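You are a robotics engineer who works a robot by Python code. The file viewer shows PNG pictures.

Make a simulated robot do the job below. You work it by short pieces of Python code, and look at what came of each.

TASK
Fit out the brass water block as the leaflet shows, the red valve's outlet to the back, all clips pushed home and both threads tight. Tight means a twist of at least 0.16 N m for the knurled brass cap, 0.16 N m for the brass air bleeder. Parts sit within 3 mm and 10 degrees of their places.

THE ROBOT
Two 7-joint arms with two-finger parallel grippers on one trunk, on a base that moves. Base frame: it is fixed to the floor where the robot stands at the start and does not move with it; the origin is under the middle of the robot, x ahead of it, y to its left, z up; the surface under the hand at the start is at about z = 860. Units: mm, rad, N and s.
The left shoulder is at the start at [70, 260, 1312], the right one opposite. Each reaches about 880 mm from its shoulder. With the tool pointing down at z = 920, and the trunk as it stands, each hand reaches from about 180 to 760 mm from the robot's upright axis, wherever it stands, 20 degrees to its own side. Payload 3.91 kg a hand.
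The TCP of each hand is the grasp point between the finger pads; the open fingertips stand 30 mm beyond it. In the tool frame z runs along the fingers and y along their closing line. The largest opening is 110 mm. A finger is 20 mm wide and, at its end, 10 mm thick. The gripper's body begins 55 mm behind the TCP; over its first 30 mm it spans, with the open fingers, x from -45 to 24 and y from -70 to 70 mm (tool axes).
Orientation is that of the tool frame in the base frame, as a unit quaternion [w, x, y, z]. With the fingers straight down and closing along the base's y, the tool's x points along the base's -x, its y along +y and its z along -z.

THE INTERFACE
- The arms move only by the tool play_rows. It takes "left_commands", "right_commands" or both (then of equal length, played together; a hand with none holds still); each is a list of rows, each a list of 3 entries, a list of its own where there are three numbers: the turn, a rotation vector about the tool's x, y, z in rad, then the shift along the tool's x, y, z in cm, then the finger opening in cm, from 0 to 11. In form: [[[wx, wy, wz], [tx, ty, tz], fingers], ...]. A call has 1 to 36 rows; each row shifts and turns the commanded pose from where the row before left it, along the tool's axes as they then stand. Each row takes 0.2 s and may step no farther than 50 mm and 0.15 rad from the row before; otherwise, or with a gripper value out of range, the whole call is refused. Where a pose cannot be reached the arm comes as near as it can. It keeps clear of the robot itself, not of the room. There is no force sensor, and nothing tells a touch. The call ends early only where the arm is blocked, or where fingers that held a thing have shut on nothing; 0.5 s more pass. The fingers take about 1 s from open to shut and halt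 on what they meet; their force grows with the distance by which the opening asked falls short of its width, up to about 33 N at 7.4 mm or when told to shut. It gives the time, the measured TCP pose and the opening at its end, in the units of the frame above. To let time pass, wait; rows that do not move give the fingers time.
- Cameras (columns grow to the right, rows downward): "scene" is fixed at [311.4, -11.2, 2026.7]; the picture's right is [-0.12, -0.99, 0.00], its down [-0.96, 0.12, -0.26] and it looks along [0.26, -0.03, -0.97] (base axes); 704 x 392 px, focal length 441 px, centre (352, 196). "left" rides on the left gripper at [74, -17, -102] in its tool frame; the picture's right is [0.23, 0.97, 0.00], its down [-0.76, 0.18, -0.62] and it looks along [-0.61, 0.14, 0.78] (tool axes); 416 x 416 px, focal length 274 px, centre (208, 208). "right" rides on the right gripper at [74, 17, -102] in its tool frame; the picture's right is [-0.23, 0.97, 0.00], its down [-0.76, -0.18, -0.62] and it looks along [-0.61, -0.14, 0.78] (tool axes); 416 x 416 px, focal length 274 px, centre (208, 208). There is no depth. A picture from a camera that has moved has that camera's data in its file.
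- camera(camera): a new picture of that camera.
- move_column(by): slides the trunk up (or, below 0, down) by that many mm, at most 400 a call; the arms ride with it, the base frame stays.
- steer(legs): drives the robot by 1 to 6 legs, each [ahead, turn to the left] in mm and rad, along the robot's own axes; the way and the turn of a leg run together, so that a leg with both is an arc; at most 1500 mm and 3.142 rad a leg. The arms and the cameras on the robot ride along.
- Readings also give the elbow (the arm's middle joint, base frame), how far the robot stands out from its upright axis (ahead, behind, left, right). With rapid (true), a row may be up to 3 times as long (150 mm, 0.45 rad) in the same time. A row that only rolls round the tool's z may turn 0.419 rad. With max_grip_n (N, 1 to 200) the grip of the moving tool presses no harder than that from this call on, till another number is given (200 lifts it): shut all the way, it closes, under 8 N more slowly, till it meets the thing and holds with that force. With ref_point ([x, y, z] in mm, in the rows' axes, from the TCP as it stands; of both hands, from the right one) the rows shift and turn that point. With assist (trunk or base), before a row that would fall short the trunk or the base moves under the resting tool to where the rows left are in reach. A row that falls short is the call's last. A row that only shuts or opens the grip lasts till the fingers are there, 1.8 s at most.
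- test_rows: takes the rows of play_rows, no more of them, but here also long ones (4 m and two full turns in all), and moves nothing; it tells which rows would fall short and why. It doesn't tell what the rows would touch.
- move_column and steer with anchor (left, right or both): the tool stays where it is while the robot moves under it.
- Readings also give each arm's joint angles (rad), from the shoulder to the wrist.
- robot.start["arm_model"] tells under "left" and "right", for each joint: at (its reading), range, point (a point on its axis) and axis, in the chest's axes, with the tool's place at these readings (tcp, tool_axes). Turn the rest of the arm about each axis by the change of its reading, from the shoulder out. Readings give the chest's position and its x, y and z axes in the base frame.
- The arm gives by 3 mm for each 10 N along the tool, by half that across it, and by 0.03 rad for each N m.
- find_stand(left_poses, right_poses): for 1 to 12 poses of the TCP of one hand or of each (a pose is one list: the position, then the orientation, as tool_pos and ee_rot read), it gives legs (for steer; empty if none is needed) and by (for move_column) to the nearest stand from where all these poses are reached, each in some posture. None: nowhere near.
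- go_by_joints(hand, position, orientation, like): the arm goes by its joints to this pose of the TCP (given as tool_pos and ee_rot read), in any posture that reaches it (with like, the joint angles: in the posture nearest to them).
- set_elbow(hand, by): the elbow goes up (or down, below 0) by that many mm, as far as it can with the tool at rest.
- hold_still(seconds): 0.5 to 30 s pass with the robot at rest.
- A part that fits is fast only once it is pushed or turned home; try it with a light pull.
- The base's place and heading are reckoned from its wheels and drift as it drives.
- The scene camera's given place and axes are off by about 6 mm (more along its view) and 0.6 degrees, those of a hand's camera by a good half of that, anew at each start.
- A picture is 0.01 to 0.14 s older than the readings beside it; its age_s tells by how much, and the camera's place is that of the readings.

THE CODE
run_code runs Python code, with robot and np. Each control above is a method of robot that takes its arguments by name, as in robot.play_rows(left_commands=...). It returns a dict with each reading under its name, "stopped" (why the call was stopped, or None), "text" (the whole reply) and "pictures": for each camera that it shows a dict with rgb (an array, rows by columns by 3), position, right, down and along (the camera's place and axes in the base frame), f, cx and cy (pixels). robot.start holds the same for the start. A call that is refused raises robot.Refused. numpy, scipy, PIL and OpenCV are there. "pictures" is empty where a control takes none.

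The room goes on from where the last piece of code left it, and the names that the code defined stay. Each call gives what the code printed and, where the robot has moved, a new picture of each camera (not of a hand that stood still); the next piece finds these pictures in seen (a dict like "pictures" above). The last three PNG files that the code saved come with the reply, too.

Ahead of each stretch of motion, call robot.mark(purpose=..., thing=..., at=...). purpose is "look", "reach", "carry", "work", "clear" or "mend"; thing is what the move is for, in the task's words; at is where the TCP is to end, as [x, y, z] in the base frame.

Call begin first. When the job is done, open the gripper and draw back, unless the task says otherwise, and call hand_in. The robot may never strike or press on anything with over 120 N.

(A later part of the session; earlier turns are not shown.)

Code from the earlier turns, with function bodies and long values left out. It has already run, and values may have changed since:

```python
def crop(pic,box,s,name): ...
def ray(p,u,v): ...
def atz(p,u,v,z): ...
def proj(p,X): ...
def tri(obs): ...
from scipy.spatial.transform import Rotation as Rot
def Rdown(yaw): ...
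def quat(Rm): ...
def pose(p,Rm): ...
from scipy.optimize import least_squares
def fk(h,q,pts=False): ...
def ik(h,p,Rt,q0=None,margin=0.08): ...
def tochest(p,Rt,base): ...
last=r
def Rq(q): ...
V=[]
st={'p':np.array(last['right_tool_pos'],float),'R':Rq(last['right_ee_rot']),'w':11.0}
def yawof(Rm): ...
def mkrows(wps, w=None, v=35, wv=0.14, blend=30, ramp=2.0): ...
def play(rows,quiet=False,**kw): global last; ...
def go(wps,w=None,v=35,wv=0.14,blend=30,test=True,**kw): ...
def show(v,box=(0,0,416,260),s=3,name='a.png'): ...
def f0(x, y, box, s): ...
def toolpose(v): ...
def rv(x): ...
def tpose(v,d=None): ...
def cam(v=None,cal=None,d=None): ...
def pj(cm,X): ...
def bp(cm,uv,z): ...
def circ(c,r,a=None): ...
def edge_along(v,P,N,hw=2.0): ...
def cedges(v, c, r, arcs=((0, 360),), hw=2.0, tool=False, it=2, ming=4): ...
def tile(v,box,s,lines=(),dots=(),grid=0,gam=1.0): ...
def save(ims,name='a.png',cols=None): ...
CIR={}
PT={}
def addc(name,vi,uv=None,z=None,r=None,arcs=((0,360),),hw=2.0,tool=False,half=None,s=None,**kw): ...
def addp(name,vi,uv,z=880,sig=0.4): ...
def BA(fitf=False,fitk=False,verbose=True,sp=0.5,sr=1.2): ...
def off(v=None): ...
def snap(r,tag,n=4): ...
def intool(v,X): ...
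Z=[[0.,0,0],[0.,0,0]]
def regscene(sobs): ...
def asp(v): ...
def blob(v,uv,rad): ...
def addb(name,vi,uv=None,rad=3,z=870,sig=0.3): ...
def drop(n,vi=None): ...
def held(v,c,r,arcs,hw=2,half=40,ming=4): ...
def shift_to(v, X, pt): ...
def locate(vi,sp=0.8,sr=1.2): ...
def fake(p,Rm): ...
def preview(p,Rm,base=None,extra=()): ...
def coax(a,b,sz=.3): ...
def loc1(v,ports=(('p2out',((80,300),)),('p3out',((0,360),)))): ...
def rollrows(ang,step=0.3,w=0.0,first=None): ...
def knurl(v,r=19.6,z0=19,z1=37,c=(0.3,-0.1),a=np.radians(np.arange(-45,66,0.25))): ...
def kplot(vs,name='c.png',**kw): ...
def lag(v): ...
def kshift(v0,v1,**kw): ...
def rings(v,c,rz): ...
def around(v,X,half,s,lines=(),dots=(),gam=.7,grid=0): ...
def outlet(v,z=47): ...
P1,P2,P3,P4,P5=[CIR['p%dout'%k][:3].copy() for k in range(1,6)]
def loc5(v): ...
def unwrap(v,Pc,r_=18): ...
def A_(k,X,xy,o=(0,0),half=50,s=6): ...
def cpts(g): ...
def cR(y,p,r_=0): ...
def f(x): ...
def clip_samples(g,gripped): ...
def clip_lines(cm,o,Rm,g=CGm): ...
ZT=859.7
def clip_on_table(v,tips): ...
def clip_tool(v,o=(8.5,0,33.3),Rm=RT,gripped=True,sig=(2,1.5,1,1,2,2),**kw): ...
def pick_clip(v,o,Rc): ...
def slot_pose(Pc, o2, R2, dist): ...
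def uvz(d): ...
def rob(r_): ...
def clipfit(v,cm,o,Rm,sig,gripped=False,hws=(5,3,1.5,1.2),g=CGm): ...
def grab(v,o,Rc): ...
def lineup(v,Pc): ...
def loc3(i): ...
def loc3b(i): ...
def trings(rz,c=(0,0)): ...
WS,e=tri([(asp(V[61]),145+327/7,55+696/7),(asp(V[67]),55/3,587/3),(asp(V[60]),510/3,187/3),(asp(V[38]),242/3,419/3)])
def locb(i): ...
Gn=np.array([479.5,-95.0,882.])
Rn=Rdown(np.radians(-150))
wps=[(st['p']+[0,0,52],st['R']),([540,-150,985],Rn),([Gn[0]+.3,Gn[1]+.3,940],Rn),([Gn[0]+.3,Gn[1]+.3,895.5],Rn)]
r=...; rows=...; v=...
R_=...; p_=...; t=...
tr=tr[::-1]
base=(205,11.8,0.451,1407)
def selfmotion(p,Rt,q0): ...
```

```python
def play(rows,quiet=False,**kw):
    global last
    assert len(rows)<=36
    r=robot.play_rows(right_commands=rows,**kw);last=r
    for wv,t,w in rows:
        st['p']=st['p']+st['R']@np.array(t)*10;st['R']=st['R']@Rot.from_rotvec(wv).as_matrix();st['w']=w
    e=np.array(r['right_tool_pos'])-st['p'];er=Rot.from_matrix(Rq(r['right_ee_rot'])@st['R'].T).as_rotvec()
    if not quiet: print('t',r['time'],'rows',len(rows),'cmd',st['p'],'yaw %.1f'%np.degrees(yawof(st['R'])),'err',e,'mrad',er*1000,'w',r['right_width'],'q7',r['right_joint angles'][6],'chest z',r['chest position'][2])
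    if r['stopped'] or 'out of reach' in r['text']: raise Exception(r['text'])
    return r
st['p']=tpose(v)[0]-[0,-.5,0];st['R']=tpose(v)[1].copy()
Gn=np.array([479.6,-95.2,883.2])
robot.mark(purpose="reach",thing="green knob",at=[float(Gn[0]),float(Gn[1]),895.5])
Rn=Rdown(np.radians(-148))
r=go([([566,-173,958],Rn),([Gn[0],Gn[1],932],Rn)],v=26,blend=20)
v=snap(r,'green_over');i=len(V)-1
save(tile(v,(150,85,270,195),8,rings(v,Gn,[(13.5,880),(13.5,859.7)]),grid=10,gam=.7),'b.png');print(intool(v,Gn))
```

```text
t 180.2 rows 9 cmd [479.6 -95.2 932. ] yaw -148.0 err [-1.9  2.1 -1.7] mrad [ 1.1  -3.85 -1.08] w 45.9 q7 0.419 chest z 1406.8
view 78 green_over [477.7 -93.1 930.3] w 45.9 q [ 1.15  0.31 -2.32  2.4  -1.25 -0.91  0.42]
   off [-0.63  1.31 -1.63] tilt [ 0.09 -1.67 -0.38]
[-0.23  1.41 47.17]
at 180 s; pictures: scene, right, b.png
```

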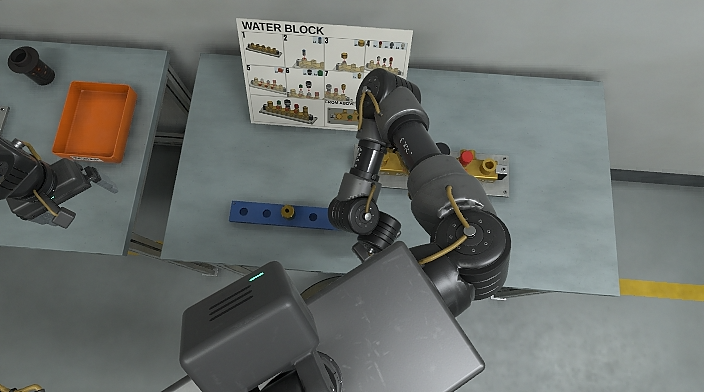

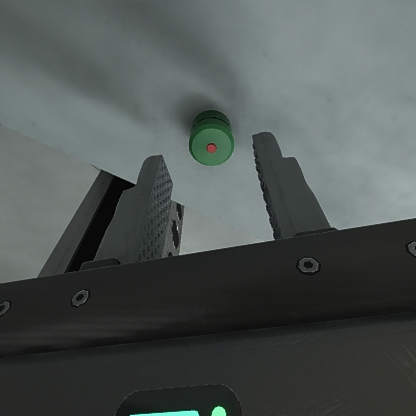

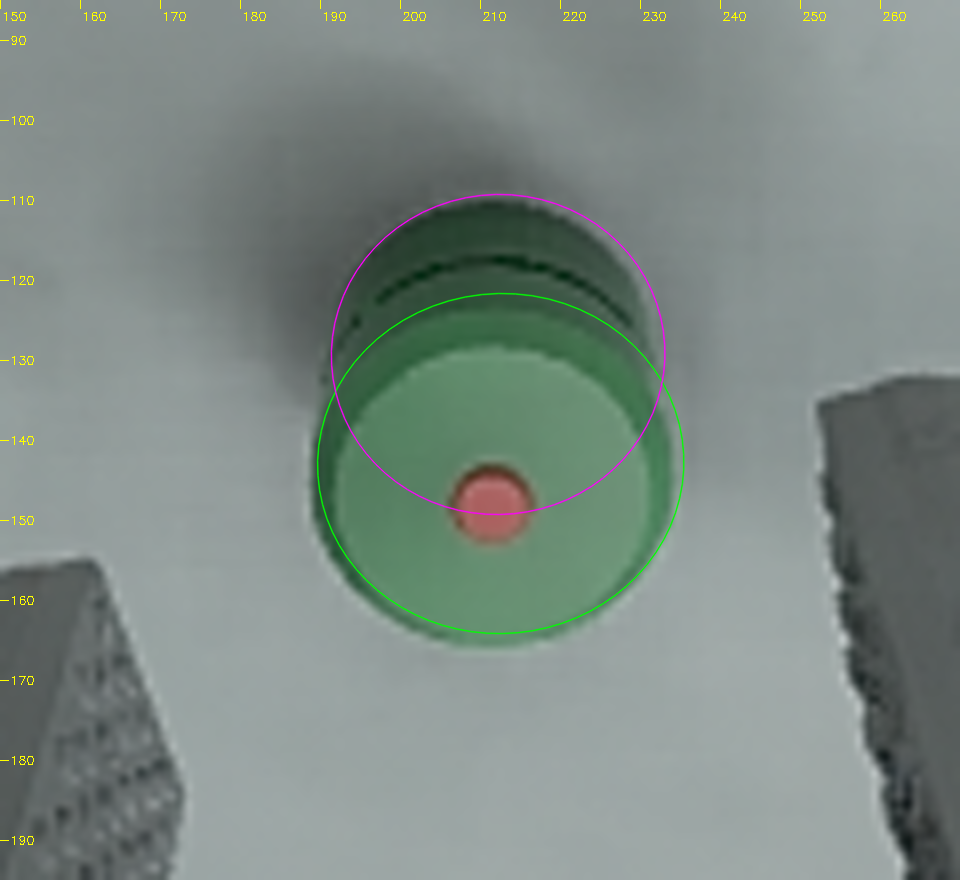

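```python
X=bp(cam(v),[211.4,148.6],883.6);print(X,intool(v,X))
d=shift_to(v,X,[0,0,11.5]);print(d)
r=go([(st['p']+d*[.7,.7,1],st['R'])],v=16)
v=snap(r,'green_pre');i=len(V)-1
def ftool(v,z): return tpose(v)[0][2]-z
T=[]
for k in(-2,-1):
    for z in (882,883,884): t_=held(V[k],[0,0,ftool(V[k],z)],11.3,((0,360),),hw=2)
    T.append(t_);T.append(held(V[k],[0,0,ftool(V[k],ZT)],13,((210,330),),hw=2))
e=bp(cam(),pj(cam(),[0,0,12]),12)
E,c,r_,s_=cedges(v,[0,0,ftool(v,882.8)],11.3,((0,360),),2,tool=True)
if abs(c[1])<1.8 and abs(c[0])<2.5:
    r=play([Z+[0.0]],max_grip_n=30);v=snap(r,'green_grip');T.append(held(v,[c[0],0,ftool(V[-2],882.8)],11.3,((0,360),),hw=2));T.append(held(v,[c[0],0,ftool(V[-2],ZT)],13,((215,325),),hw=2))
save(T,'b.png',2)
```

```text
[478.28 -94.9  883.6 ] [-1.2   0.45 46.77]
[ -0.72  -1.02 -35.27]
t 181.7 rows 5 cmd [479.1  -95.91 896.73] yaw -148.0 err [-0.1   0.41 -2.03] mrad [-1.37 -2.47 -1.08] w 45.9 q7 0.159 chest z 1406.5
view 79 green_pre [479.  -95.5 894.7] w 45.9 q [ 1.04  0.41 -2.25  2.27 -1.17 -0.93  0.16]
   off [ 0.15  0.33 -1.82] tilt [-0.82 -2.6  -0.94]
held z 48.36921680215903 free [-1.23  0.55] r 11.54 fixed r [-1.07  0.58] sd 0.13
held z 47.36921680215903 free [-0.78  0.64] r 11.48 fixed r [-0.62  0.68] sd 0.12
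held z 46.36921680215903 free [-0.67  0.31] r 11.88 fixed r [-0.82  0.51] sd 0.23
held z 70.66921680215899 free [-0.32  0.74] r 13.25 fixed r [-0.04  0.79] sd 0.08
held z 12.914068815442647 free [-1.19 -0.11] r 11.77 fixed r [-1.   -0.06] sd 0.16
held z 11.914068815442647 free [-0.61  0.04] r 11.70 fixed r [-0.42  0.08] sd 0.16
held z 10.914068815442647 free [0.02 0.17] r 11.60 fixed r [0.15 0.2 ] sd 0.13
held z 35.2140688154426 free [-0.02  0.07] r 13.49 fixed r [0.53 0.22] sd 0.10
t 182.6 rows 1 cmd [479.1  -95.91 896.73] yaw -148.0 err [-0.6   2.71 -1.73] mrad [-1.37 -2.47 -1.08] w 25.8 q7 0.164 chest z 1406.5
view 80 green_grip [478.5 -93.2 895. ] w 25.8 q [ 1.05  0.41 -2.25  2.28 -1.17 -0.93  0.16]
   off [ 0.38  1.51 -1.55] tilt [-1.43 -2.4  -1.34]
held z 12.114068815442693 free [-0.27 -0.16] r 11.65 fixed r [-0.19 -0.17] sd 0.15
held z 35.2140688154426 free [0.53 1.  ] r 12.62 fixed r [0.13 0.85] sd 0.12
at 183 s; pictures: scene, right, b.png
```

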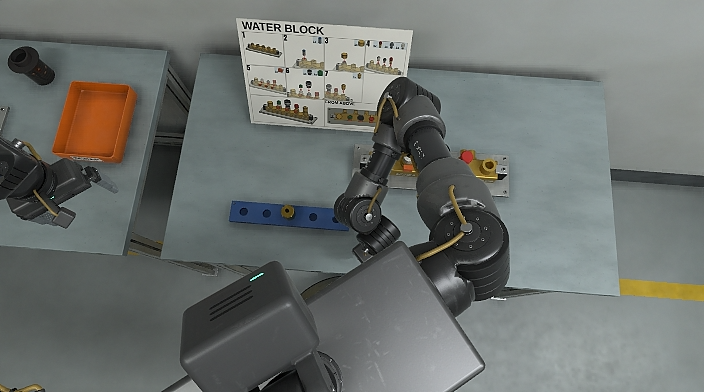

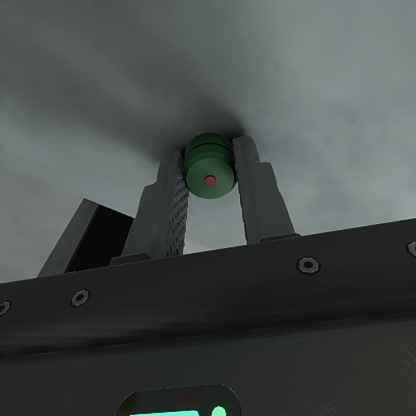

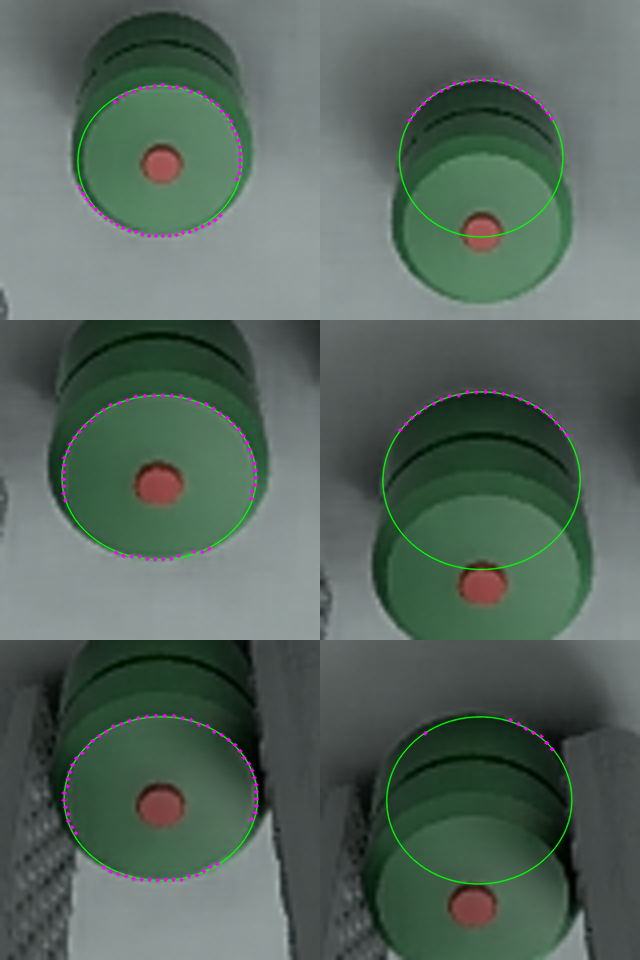

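```python
robot.mark(purpose="carry",thing="green knob",at=[float(WS[0]),float(WS[1]),998.5])
p=st['p'].copy();Rn=rv([0,1.5e-3,0])@Rdown(np.radians(-158))
r=go([(p+[6,-3,30],st['R']),([585,-150,975],Rdown(np.radians(-152))),([655,-187,1036],Rn),([WS[0],WS[1],1038],Rn),([WS[0],WS[1],1020],Rn)],blend=20,v=32)
v=snap(r,'green_over2');i=len(V)-1;show(v)
def locg(i):
    addb('sCL',i,rad=7);addb('sFL',i,rad=3.5);T=[addc('p2out',i,arcs=((200,340),),hw=2.5,ming=2)];locate(i);return T
save(tile(v,(0,20,280,220),4,[pj(cam(v),circ(CIR[n][:3],CIR[n][3])) for n in('whitebot','p2out')],[pj(cam(v),[PT['sCL'],PT['sFL']])],gam=.7),'b.png')
held(v,[0,0,11.5],11.6,((0,360),),hw=2);held(v,[0,0,35.2],13.5,((215,325),),hw=2);
```

```text
t 185.5 rows 12 cmd [ 696.4  -209.67 1020.  ] yaw -158.0 err [-1.    1.87 -2.  ] mrad [-0.82 -7.77 -1.73] w 25.8 q7 -0.548 chest z 1408.2
view 81 green_over2 [ 695.4 -207.8 1018. ] w 25.8 q [ 1.54  1.17 -2.08  2.19 -1.12 -0.32 -0.55]
   off [-0.18  0.81 -1.87] tilt [-0.81 -6.6  -2.23]
held z 11.5 free [ 0.11 -0.09] r 11.61 fixed r [ 0.13 -0.07] sd 0.10
held z 35.2 free [0.59 0.05] r 13.25 fixed r [ 0.31 -0.02] sd 0.10
at 185 s; pictures: scene, right, a.png, b.png
```

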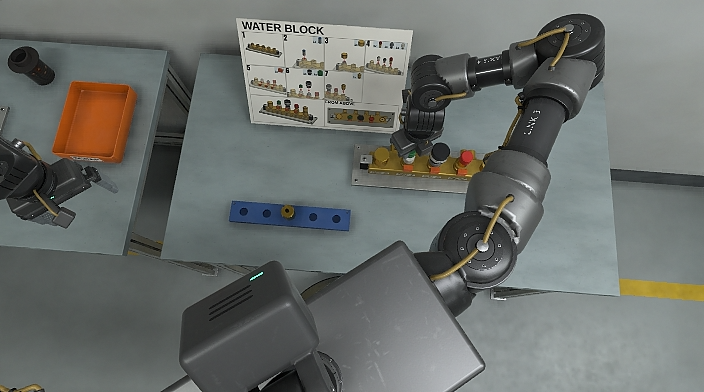

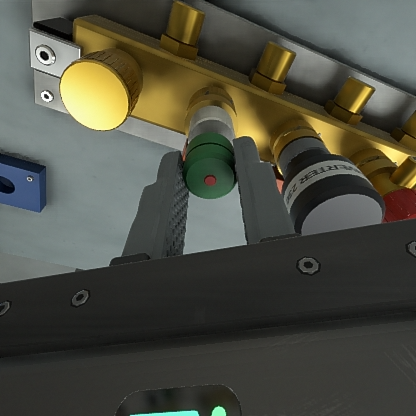

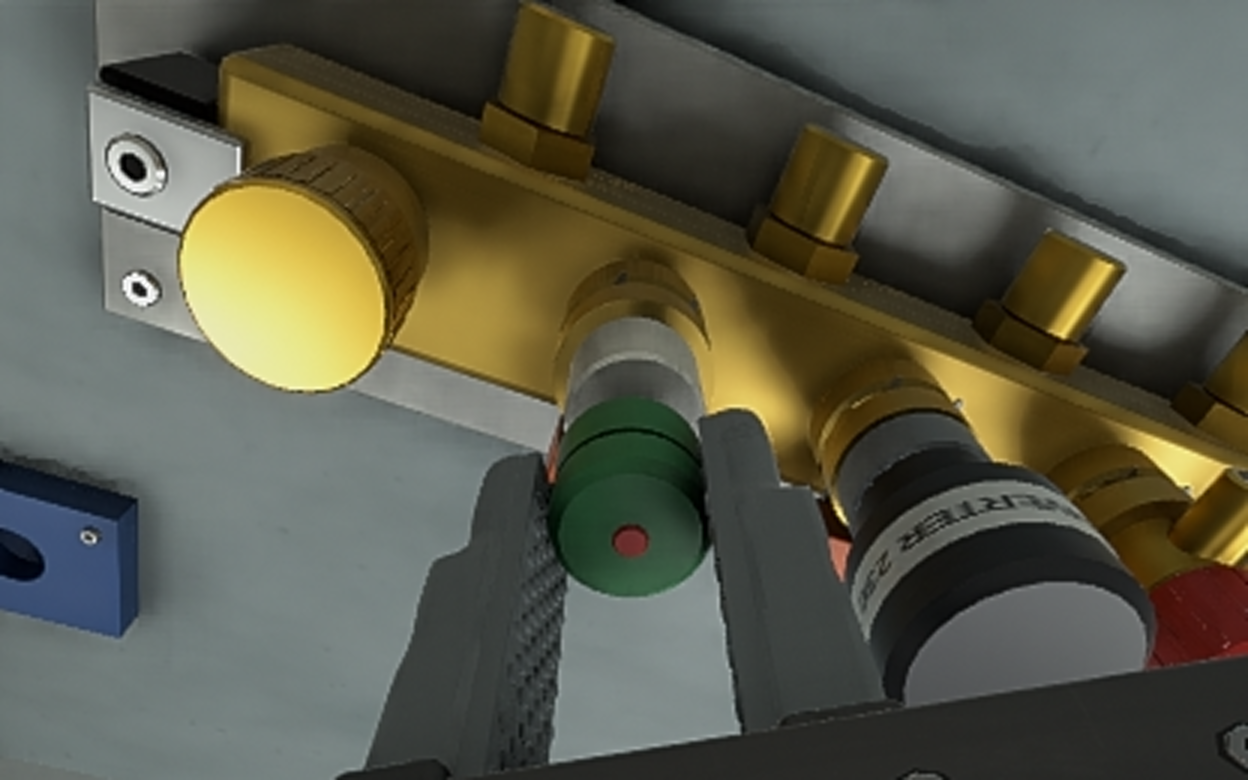

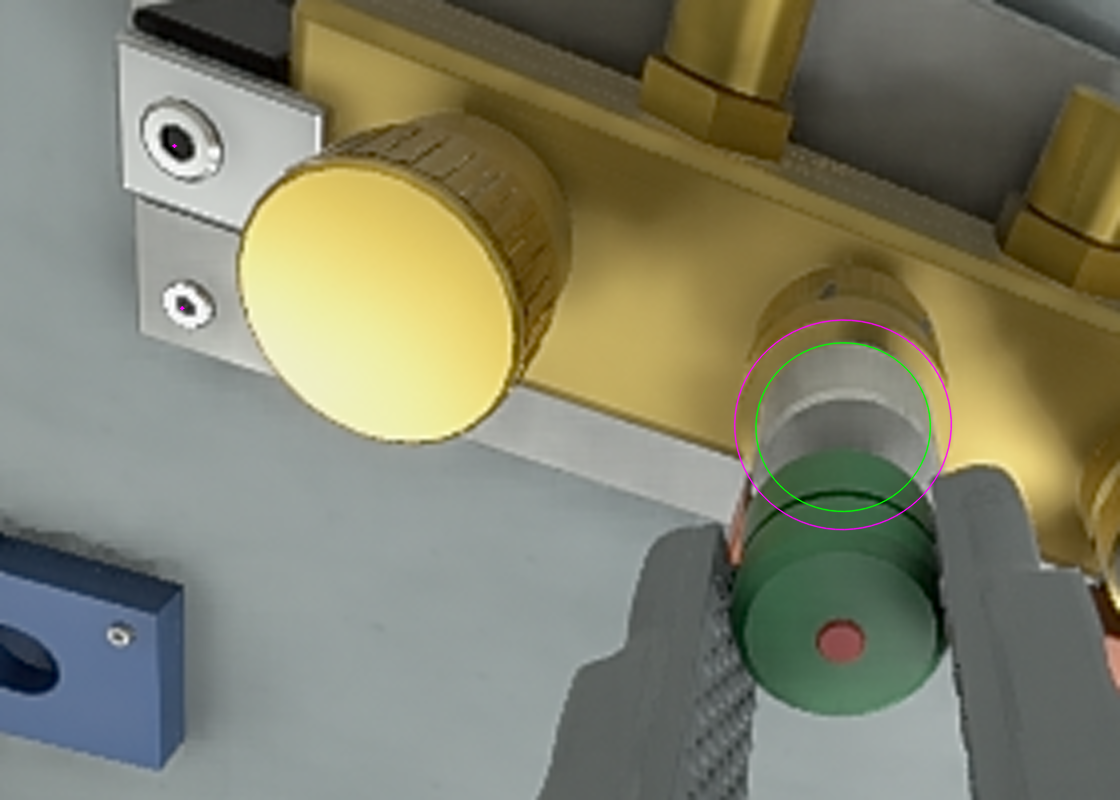

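```python
def locg(i):
    addb('sCL',i,rad=7.5);addb('sFL',i,rad=3.5);addc('p2out',i,arcs=((200,340),),hw=2.5,ming=2);addc('whitebot',i,arcs=((205,335),),hw=2,ming=2);locate(i)
locg(i);tip=[0.2,-0.05,35.2]
WSc=WS*0.7+np.r_[P2[:2],WS[2]]*0.3
d=shift_to(v,WSc,tip);print(d)
r=go([(st['p']+[.8*d[0]+.1,.8*d[1],-5.5],rv([0,3e-3,0])@st['R'])],v=6,test=False)
v=snap(r,'green_close');i=len(V)-1;locg(i);d=shift_to(v,WSc,tip);print(d,off(v));d[2]=0
if np.linalg.norm(d)<1.2:
    p=st['p']+0.8*d;oz=off(v)[2]
    r=go([([p[0],p[1],p[2]-2],st['R']),([p[0],p[1],995.5-oz],st['R'])],v=4,test=False)
    v=snap(r,'green_on');i=len(V)-1;locg(i);print(intool(v,WS));held(v,[0,0,11.5],11.6,((0,360),),hw=2)
    save(tile(v,(160,80,270,210),6,gam=.7),'b.png')
```

```text
sCL 81 [44.31 55.74] [ 0.68 -0.73]
sFL 81 [46.42 96.56] [ 0.85 -0.52]
p2out 81 [ 696.23 -209.78  941.4 ] r 18.05 sd 0.12 n 27
whitebot 81 [ 696.15 -209.81  941.8 ] r 14.44 sd 0.08 n 26
located 81 [ 696.11 -208.6  1018.31] off [-0.3   1.06 -1.69] d [-0.11  0.26  0.18  0.92  0.36  0.97] cost 18.6
[-0.19 -1.14 -8.57]
t 186.3 rows 3 cmd [ 696.35 -210.58 1014.5 ] yaw -158.0 err [-1.35  1.18 -1.2 ] mrad [ -0.82 -10.77  -1.73] w 25.8 q7 -0.559 chest z 1408.2
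view 82 green_close [ 695.  -209.4 1013.3] w 25.8 q [ 1.53  1.16 -2.09  2.18 -1.11 -0.33 -0.56]
   off [-0.65  0.73 -0.93] tilt [ 0.3  -8.57 -1.97]
sCL 82 [38.24 56.55] [-0.36  0.13]
sFL 82 [41.85 97.81] [-0.1   0.15]
p2out 82 [ 695.41 -209.11  941.4 ] r 18.38 sd 0.14 n 22
whitebot 82 [ 695.61 -209.23  941.8 ] r 14.52 sd 0.11 n 24
located 82 [ 695.98 -210.25 1013.64] off [-0.37  0.33 -0.86] d [ 0.28 -0.4   0.07  0.53  0.04  0.35] cost 22.4
[-0.04  0.48 -3.9 ] [-0.37  0.33 -0.86]
t 187.9 rows 7 cmd [ 696.32 -210.19  996.36] yaw -158.0 err [-1.02  0.69  2.74] mrad [ -0.82 -10.77  -1.73] w 25.8 q7 -0.586 chest z 1408.6
view 83 green_on [ 695.3 -209.5  999.1] w 25.8 q [ 1.49  1.15 -2.09  2.15 -1.07 -0.34 -0.59]
   off [-0.43 -0.05  3.32] tilt [ -1.85 -10.77  -2.96]
sCL 83 [27.19 61.07] [ 1.09 -0.61]
sFL 83 [ 33.97 103.51] [ 1.12 -0.2 ]
p2out 83 [ 696.18 -210.2   941.4 ] r 17.96 sd 0.09 n 19
whitebot 83 [ 696.04 -210.25  941.8 ] r 14.41 sd 0.07 n 25
located 83 [ 695.79 -209.58  999.48] off [-0.53  0.61  3.12] d [-0.1   0.66 -0.2   0.88  0.26  1.01] cost 20.3
[ 0.41  0.23 24.94]
held z 11.5 free [ 0.08 -0.07] r 11.63 fixed r [ 0.11 -0.07] sd 0.11
at 188 s; pictures: scene, right, b.png
```

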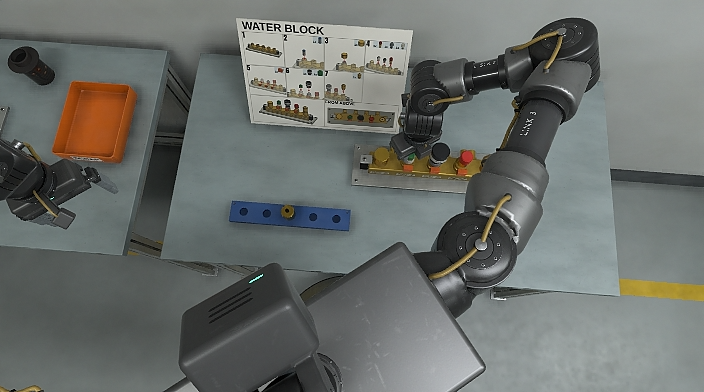

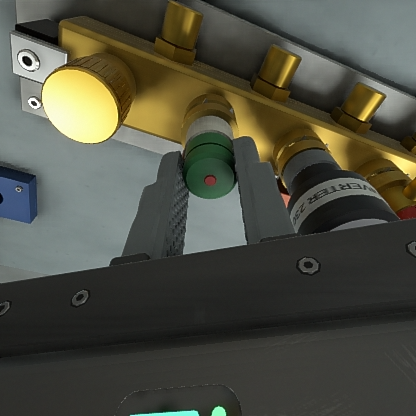

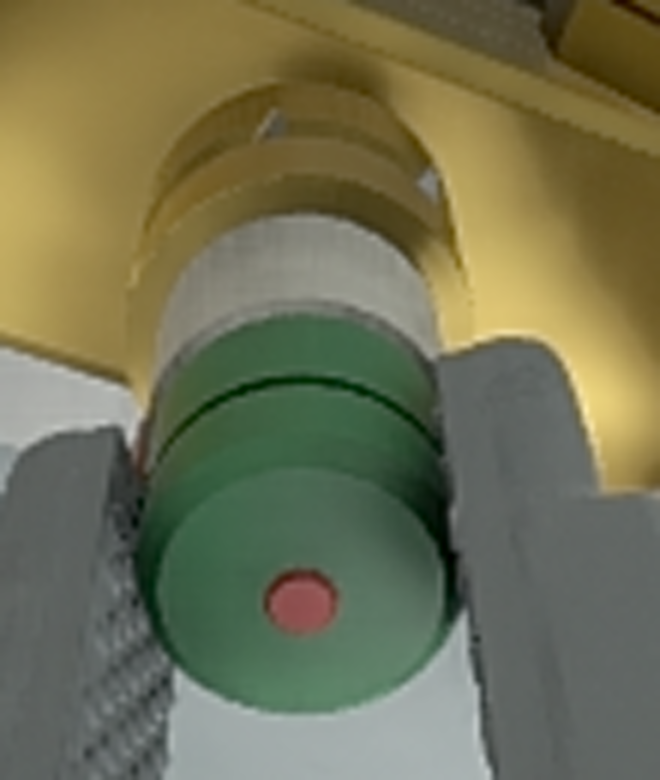

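```python
robot.mark(purpose="work",thing="green knob",at=[float(WS[0]),float(WS[1]),998.5])
r=go([([p[0],p[1],990.5],st['R'])],v=5,test=False)
v=snap(r,'green_press');i=len(V)-1;locg(i);print(intool(v,WS));held(v,[0,0,11.5],11.6,((0,360),),hw=2)
zs=tpose(v)[0][2]
r=go([([p[0],p[1],zs+1.0+1.6],st['R'])],v=8,test=False)
v=snap(r,'green_pull');i=len(V)-1;locg(i);print(intool(v,WS));held(v,[0,0,11.5],11.6,((0,360),),hw=2)
save([tile(V[k],(170,85,250,205),5,gam=.7) for k in (-3,-2,-1)],'b.png')
Bl=PT['bleedtop'];print(Bl)
save([around(V[k],[Bl[0],Bl[1],900],70,4,rings(V[k],Bl,[(18,922),(18,885),(18,877)]) if j else (),gam=.6) for j in(0,1) for k in (63,32,2)],'a.png',3)
```

```text
t 188.8 rows 3 cmd [ 696.32 -210.19  990.5 ] yaw -158.0 err [-1.52  1.49  7.6 ] mrad [ -2.78 -11.15   0.24] w 26.1 q7 -0.59 chest z 1407.6
view 84 green_press [ 694.8 -208.7  998.1] w 26.1 q [ 1.48  1.15 -2.09  2.14 -1.07 -0.35 -0.59]
   off [-0.09  1.1   7.02] tilt [-1.82 -9.89 -1.8 ]
sCL 84 [25.89 61.79] [-0.46 -1.25]
sFL 84 [ 33.03 104.45] [ 0.01 -0.43]
p2out 84 [ 696.29 -209.17  941.4 ] r 18.21 sd 0.12 n 23
whitebot 84 [ 696.56 -209.12  941.8 ] r 14.28 sd 0.08 n 24
located 84 [ 695.88 -209.46  997.74] off [-0.44  0.73  7.24] d [-0.35 -0.37  0.22  0.73 -0.11  0.18] cost 23.1
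[ 0.3   0.32 23.21]
held z 11.5 free [-0.9  -0.28] r 11.80 fixed r [-0.85 -0.28] sd 0.11
t 189.6 rows 3 cmd [ 696.32 -210.19 1000.34] yaw -158.0 err [-1.02  1.09 -2.14] mrad [ 0.   -4.5   0.23] w 25.8 q7 -0.593 chest z 1406.4
view 85 green_pull [ 695.3 -209.1  998.2] w 25.8 q [ 1.48  1.16 -2.08  2.14 -1.07 -0.34 -0.59]
   off [-0.6   0.38 -1.81] tilt [ 1.12 -3.53 -0.42]
sCL 85 [26.14 61.49] [0.04 1.19]
sFL 85 [ 33.56 103.5 ] [0.51 1.21]
p2out 85 [ 695.14 -209.71  941.4 ] r 18.11 sd 0.13 n 24
whitebot 85 [ 695.05 -209.74  941.8 ] r 14.56 sd 0.09 n 24
located 85 [ 696.33 -209.66  998.01] off [ 0.01  0.53 -2.33] d [ 0.61  0.15 -0.53  0.52 -0.17 -0.08] cost 16.4
[ 0.06  0.08 23.47]
held z 11.5 free [-0.95 -0.32] r 11.79 fixed r [-0.91 -0.33] sd 0.12
[597.04 115.21 930.43]
at 190 s; pictures: scene, b.png, a.png
```

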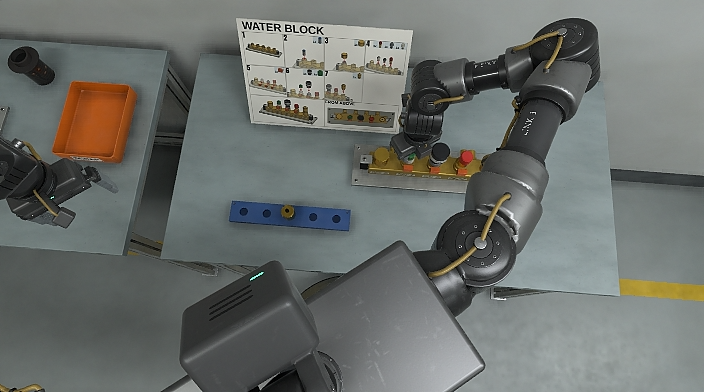

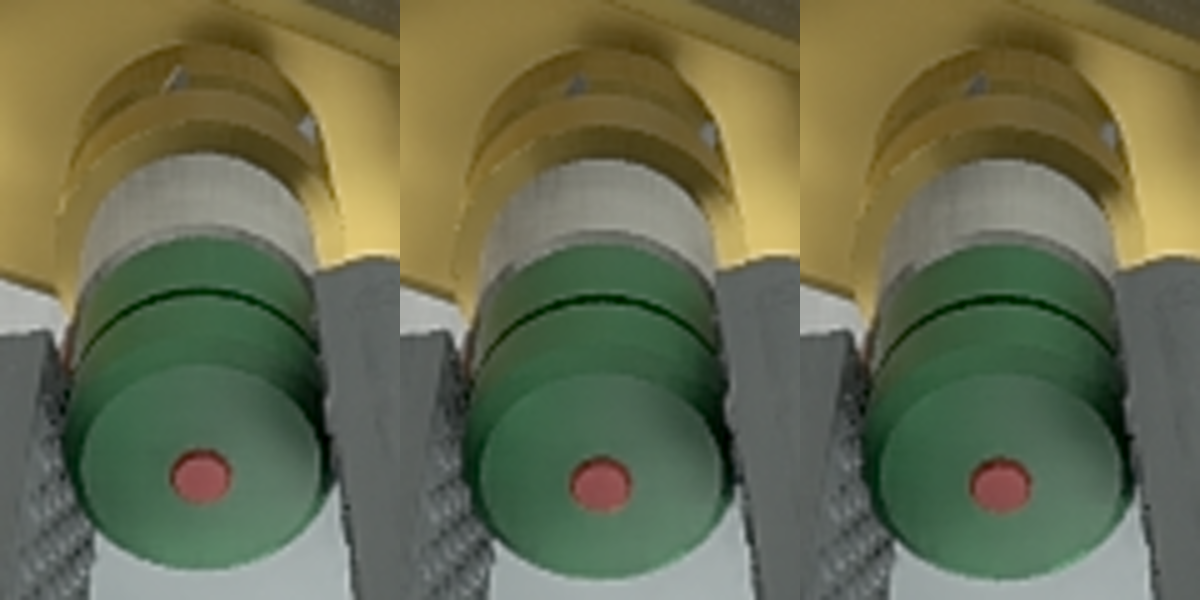

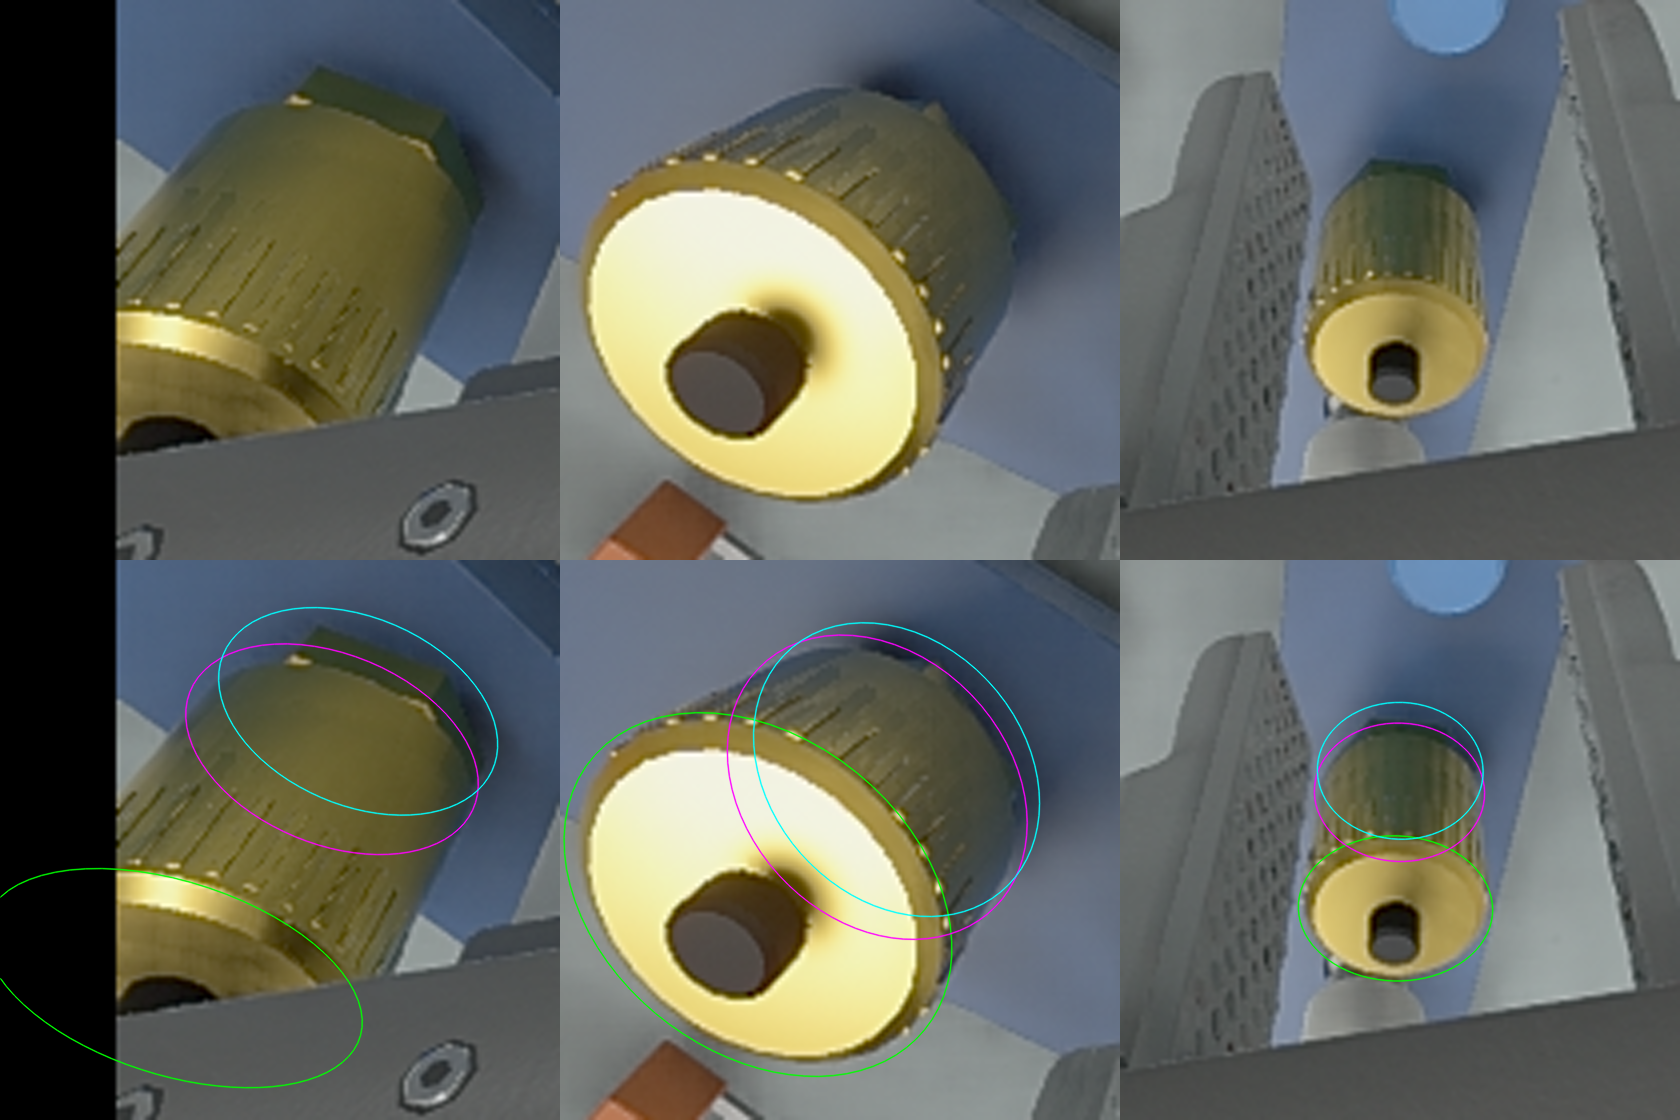

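```python
for z in (962,963,964,965):
    o_=[]
    for k,arcs in ((61,((200,340),)),(67,((260,370),)),(81,((230,310),)),(60,((230,330),))):
        E,c,r_,s_=cedges(V[k],np.r_[P2[:2]+[.3,-.1],963.3],13.4,arcs,1.5,ming=1.5);X=bp(cam(V[k]),E,z);o_.append(np.hypot(*(X[:,:2]-P2[:2]-[.3,-.1]).T).mean())
    print(z,np.array(o_))
r=go([(st['p']+[0,0,1.4],st['R'])],v=8,test=False)
v=snap(r,'green_pull2');i=len(V)-1;locg(i);print(intool(v,WS));held(v,[0,0,11.5],11.6,((0,360),),hw=2);
```

```text
962 [13.05 12.43 12.85 13.39]
963 [13.28 13.16 13.19 13.41]
964 [13.51 13.91 13.53 13.44]
965 [13.75 14.67 13.87 13.46]
t 189.9 rows 1 cmd [ 696.32 -210.19 1001.74] yaw -158.0 err [-1.02  1.09 -3.54] mrad [-0.   -4.5  -1.73] w 25.8 q7 -0.593 chest z 1406.6
view 86 green_pull2 [ 695.3 -209.1  998.2] w 25.8 q [ 1.48  1.16 -2.08  2.14 -1.07 -0.34 -0.59]
   off [-0.53  0.43 -3.23] tilt [ 0.8 -3.1 -1.3]
sCL 86 [26.1  61.56] [-0.    0.99]
sFL 86 [ 33.57 103.51] [0.48 1.01]
p2out 86 [ 695.25 -209.62  941.4 ] r 18.05 sd 0.13 n 24
whitebot 86 [ 695.01 -209.66  941.8 ] r 14.66 sd 0.09 n 25
located 86 [ 696.38 -209.7   998.07] off [ 0.06  0.49 -3.67] d [ 0.59  0.06 -0.44  0.64 -0.06  0.16] cost 16.6
[ 0.05  0.02 23.53]
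held z 11.5 free [-0.95 -0.29] r 11.80 fixed r [-0.88 -0.29] sd 0.10
at 190 s; pictures: scene
```

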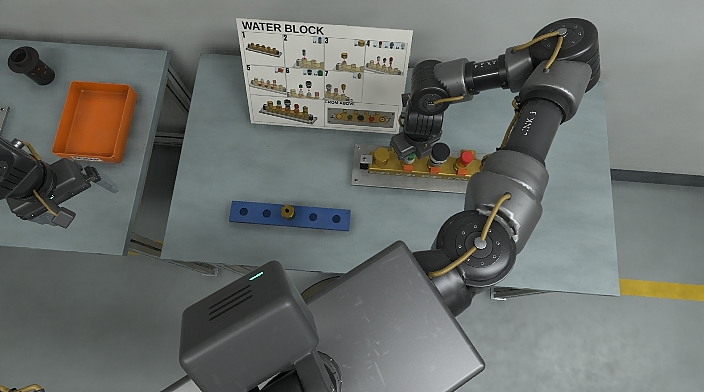

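```python
st['R']=rv([0,-4.5e-3,0])@st['R'];st['p']=st['p']+[-.3,.6,-1.3]
robot.mark(purpose="clear",thing="green knob",at=[float(x) for x in st['p']+[0,0,50]])
r=play(mkrows([(st['p']+[0,0,-1.5],st['R'])],w=4.2,v=8)+[Z+[4.2]],quiet=True)
robot.mark(purpose="reach",thing="brass air bleeder",at=[float(Bl[0]),float(Bl[1]),932.])
Rn=Rdown(np.radians(-125))
rows=mkrows([(st['p']+[0,0,52],st['R']),([Bl[0],Bl[1],1005],Rn),([Bl[0],Bl[1],932],Rn)],5.2,38,0.14,24)
for k in range(3): rows[k][2]=4.2
print(robot.test_rows(right_commands=rows)['text'])
r=play(rows)
v=snap(r,'bleed_pre');i=len(V)-1;print(intool(v,Bl))
T=[addc('bltop',32,pj(cam(V[32]),[Bl[0],Bl[1],924]),924,15.3,((170,370),),hw=3),addc('bltop',31,arcs=((0,360),),hw=3),addc('bltop',63,arcs=((250,340),),hw=3,ming=2),addc('bltop',i,arcs=((180,360),),hw=3,ming=2)]
save(T,'c.png');save(tile(v,(150,100,270,220),8,grid=10,gam=.7),'b.png')
```

```text
every row is in reach
t 193.8 rows 15 cmd [597.04 115.21 932.  ] yaw -125.0 err [ 0.16  0.19 -1.1 ] mrad [-5.39  1.7   0.46] w 51.9 q7 -0.475 chest z 1406.1
view 87 bleed_pre [597.2 115.4 930.9] w 51.9 q [ 1.32  0.14 -2.04  1.76 -1.12 -0.33 -0.47]
   off [ 0.56 -0.15 -0.67] tilt [-5.7   1.2  -1.29]
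[-0.19 -0.55  0.9 ]
bltop 32 [597.64 115.08 924.  ] r 14.94 sd 0.07 n 40
bltop 31 [597.56 115.17 924.  ] r 15.03 sd 0.07 n 71
bltop 63 [595.44 115.98 924.  ] r 14.95 sd 0.13 n 10
bltop 87 [597.14 115.86 924.  ] r 14.89 sd 0.08 n 36
at 194 s; pictures: scene, right, c.png, b.png
```

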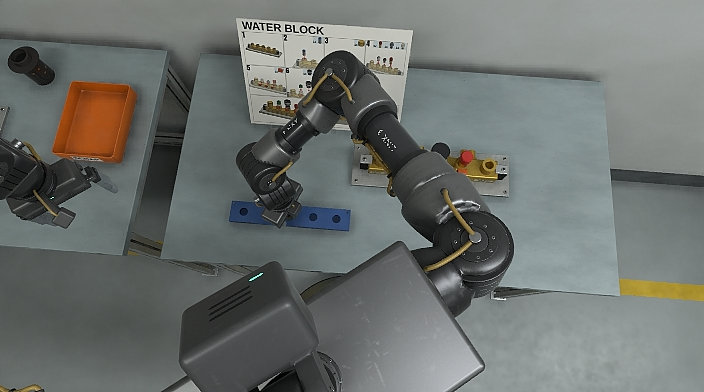

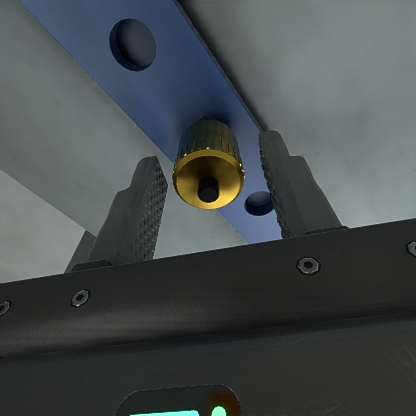

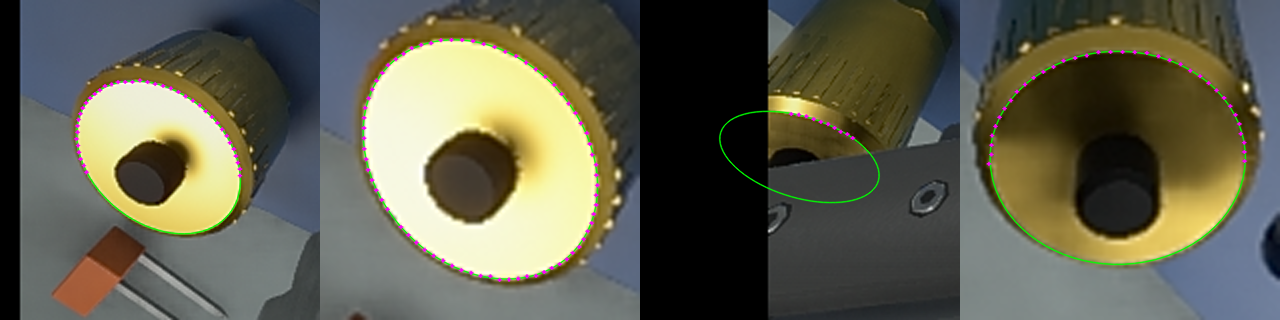

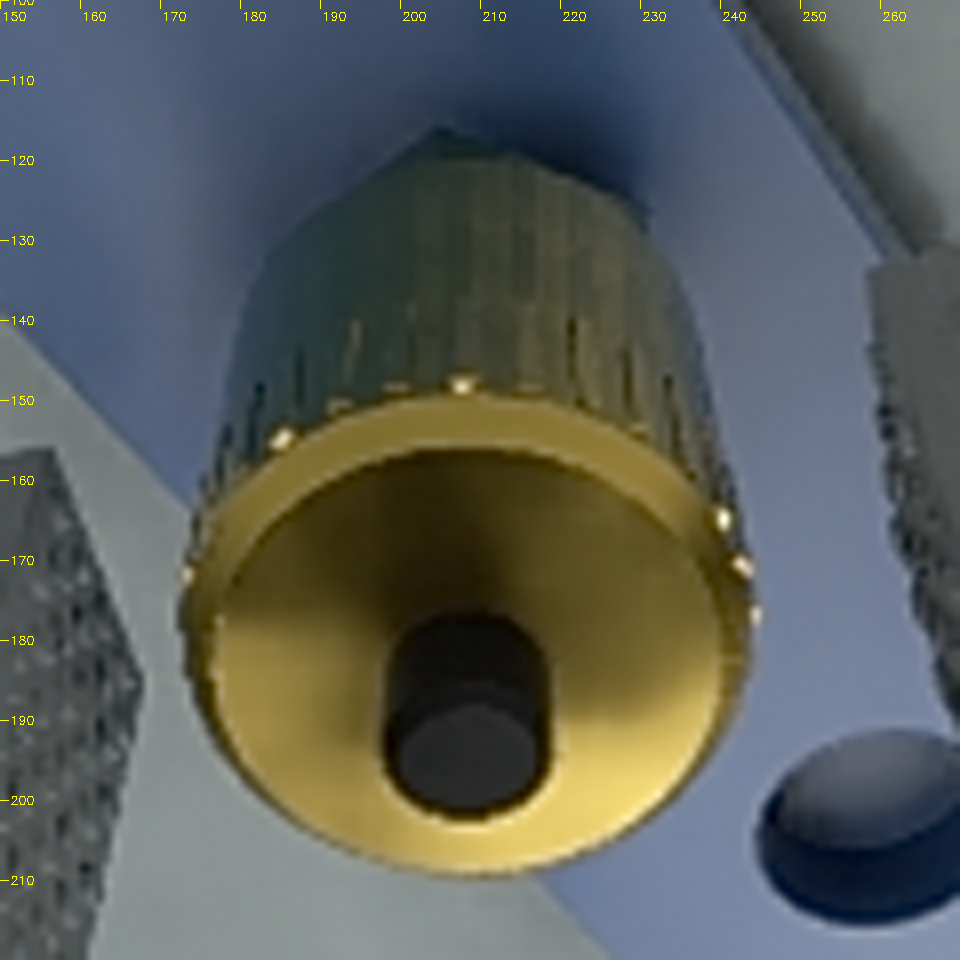

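```python
import inspect
print(st)
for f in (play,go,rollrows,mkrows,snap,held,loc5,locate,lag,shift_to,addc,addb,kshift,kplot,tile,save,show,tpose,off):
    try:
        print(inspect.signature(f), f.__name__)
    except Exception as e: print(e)
print(len(V))
show(V[-1])
```

```text
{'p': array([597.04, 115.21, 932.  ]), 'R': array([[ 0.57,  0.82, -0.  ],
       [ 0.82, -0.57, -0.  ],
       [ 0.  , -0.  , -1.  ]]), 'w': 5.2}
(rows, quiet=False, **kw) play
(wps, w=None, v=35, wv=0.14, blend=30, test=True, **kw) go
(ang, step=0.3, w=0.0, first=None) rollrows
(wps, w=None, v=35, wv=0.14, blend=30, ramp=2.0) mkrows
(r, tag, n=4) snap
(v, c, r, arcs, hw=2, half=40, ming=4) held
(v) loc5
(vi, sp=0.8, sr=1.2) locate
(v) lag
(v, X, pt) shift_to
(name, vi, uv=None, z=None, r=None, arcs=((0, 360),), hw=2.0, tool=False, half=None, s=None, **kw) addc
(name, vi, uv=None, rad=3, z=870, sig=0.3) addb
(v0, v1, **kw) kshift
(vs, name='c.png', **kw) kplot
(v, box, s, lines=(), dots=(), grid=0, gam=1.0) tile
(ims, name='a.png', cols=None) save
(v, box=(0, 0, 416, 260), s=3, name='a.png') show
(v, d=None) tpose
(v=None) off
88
at 194 s; pictures: a.png
```

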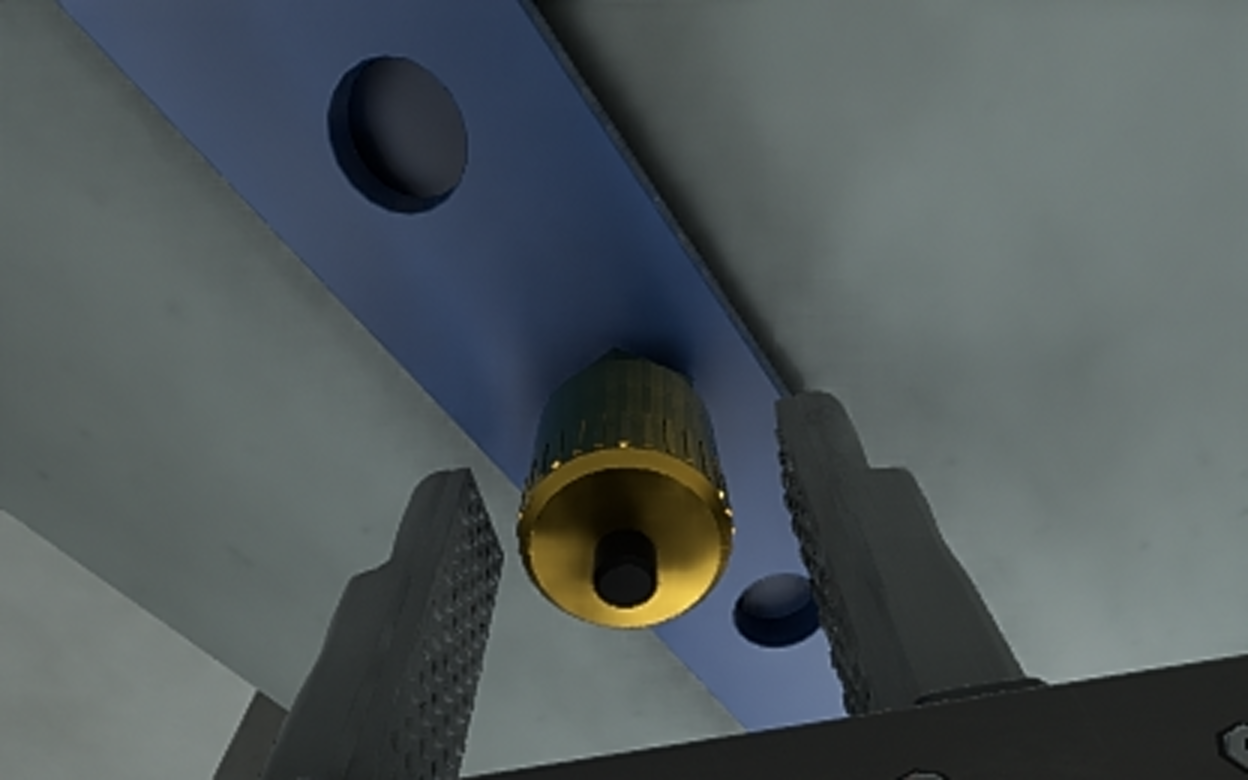

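```python
robot.mark(purpose="reach",thing="brass air bleeder",at=[597.0,115.2,932.0])
r=play([Z+[0.0]],max_grip_n=22)
v=snap(r,'bleed_grip')
t1=held(v,[0,0,7.3],15,((180,360),))
t2=tile(v,(150,95,270,215),5,gam=.7)
save([t1,t2],'a.png')
```

```text
t 195.0 rows 1 cmd [597.04 115.21 932.  ] yaw -125.0 err [-0.14 -1.31 -0.2 ] mrad [-6.32  3.47  0.46] w 32.9 q7 -0.475 chest z 1406.5
view 88 bleed_grip [596.9 113.9 931.8] w 32.9 q [ 1.32  0.14 -2.04  1.76 -1.12 -0.33 -0.47]
   off [ 0.77 -1.27 -0.22] tilt [-6.03  0.21 -0.95]
held z 7.3 free [0.67 0.05] r 14.92 fixed r [0.57 0.04] sd 0.09
at 195 s; pictures: scene, right, a.png
```

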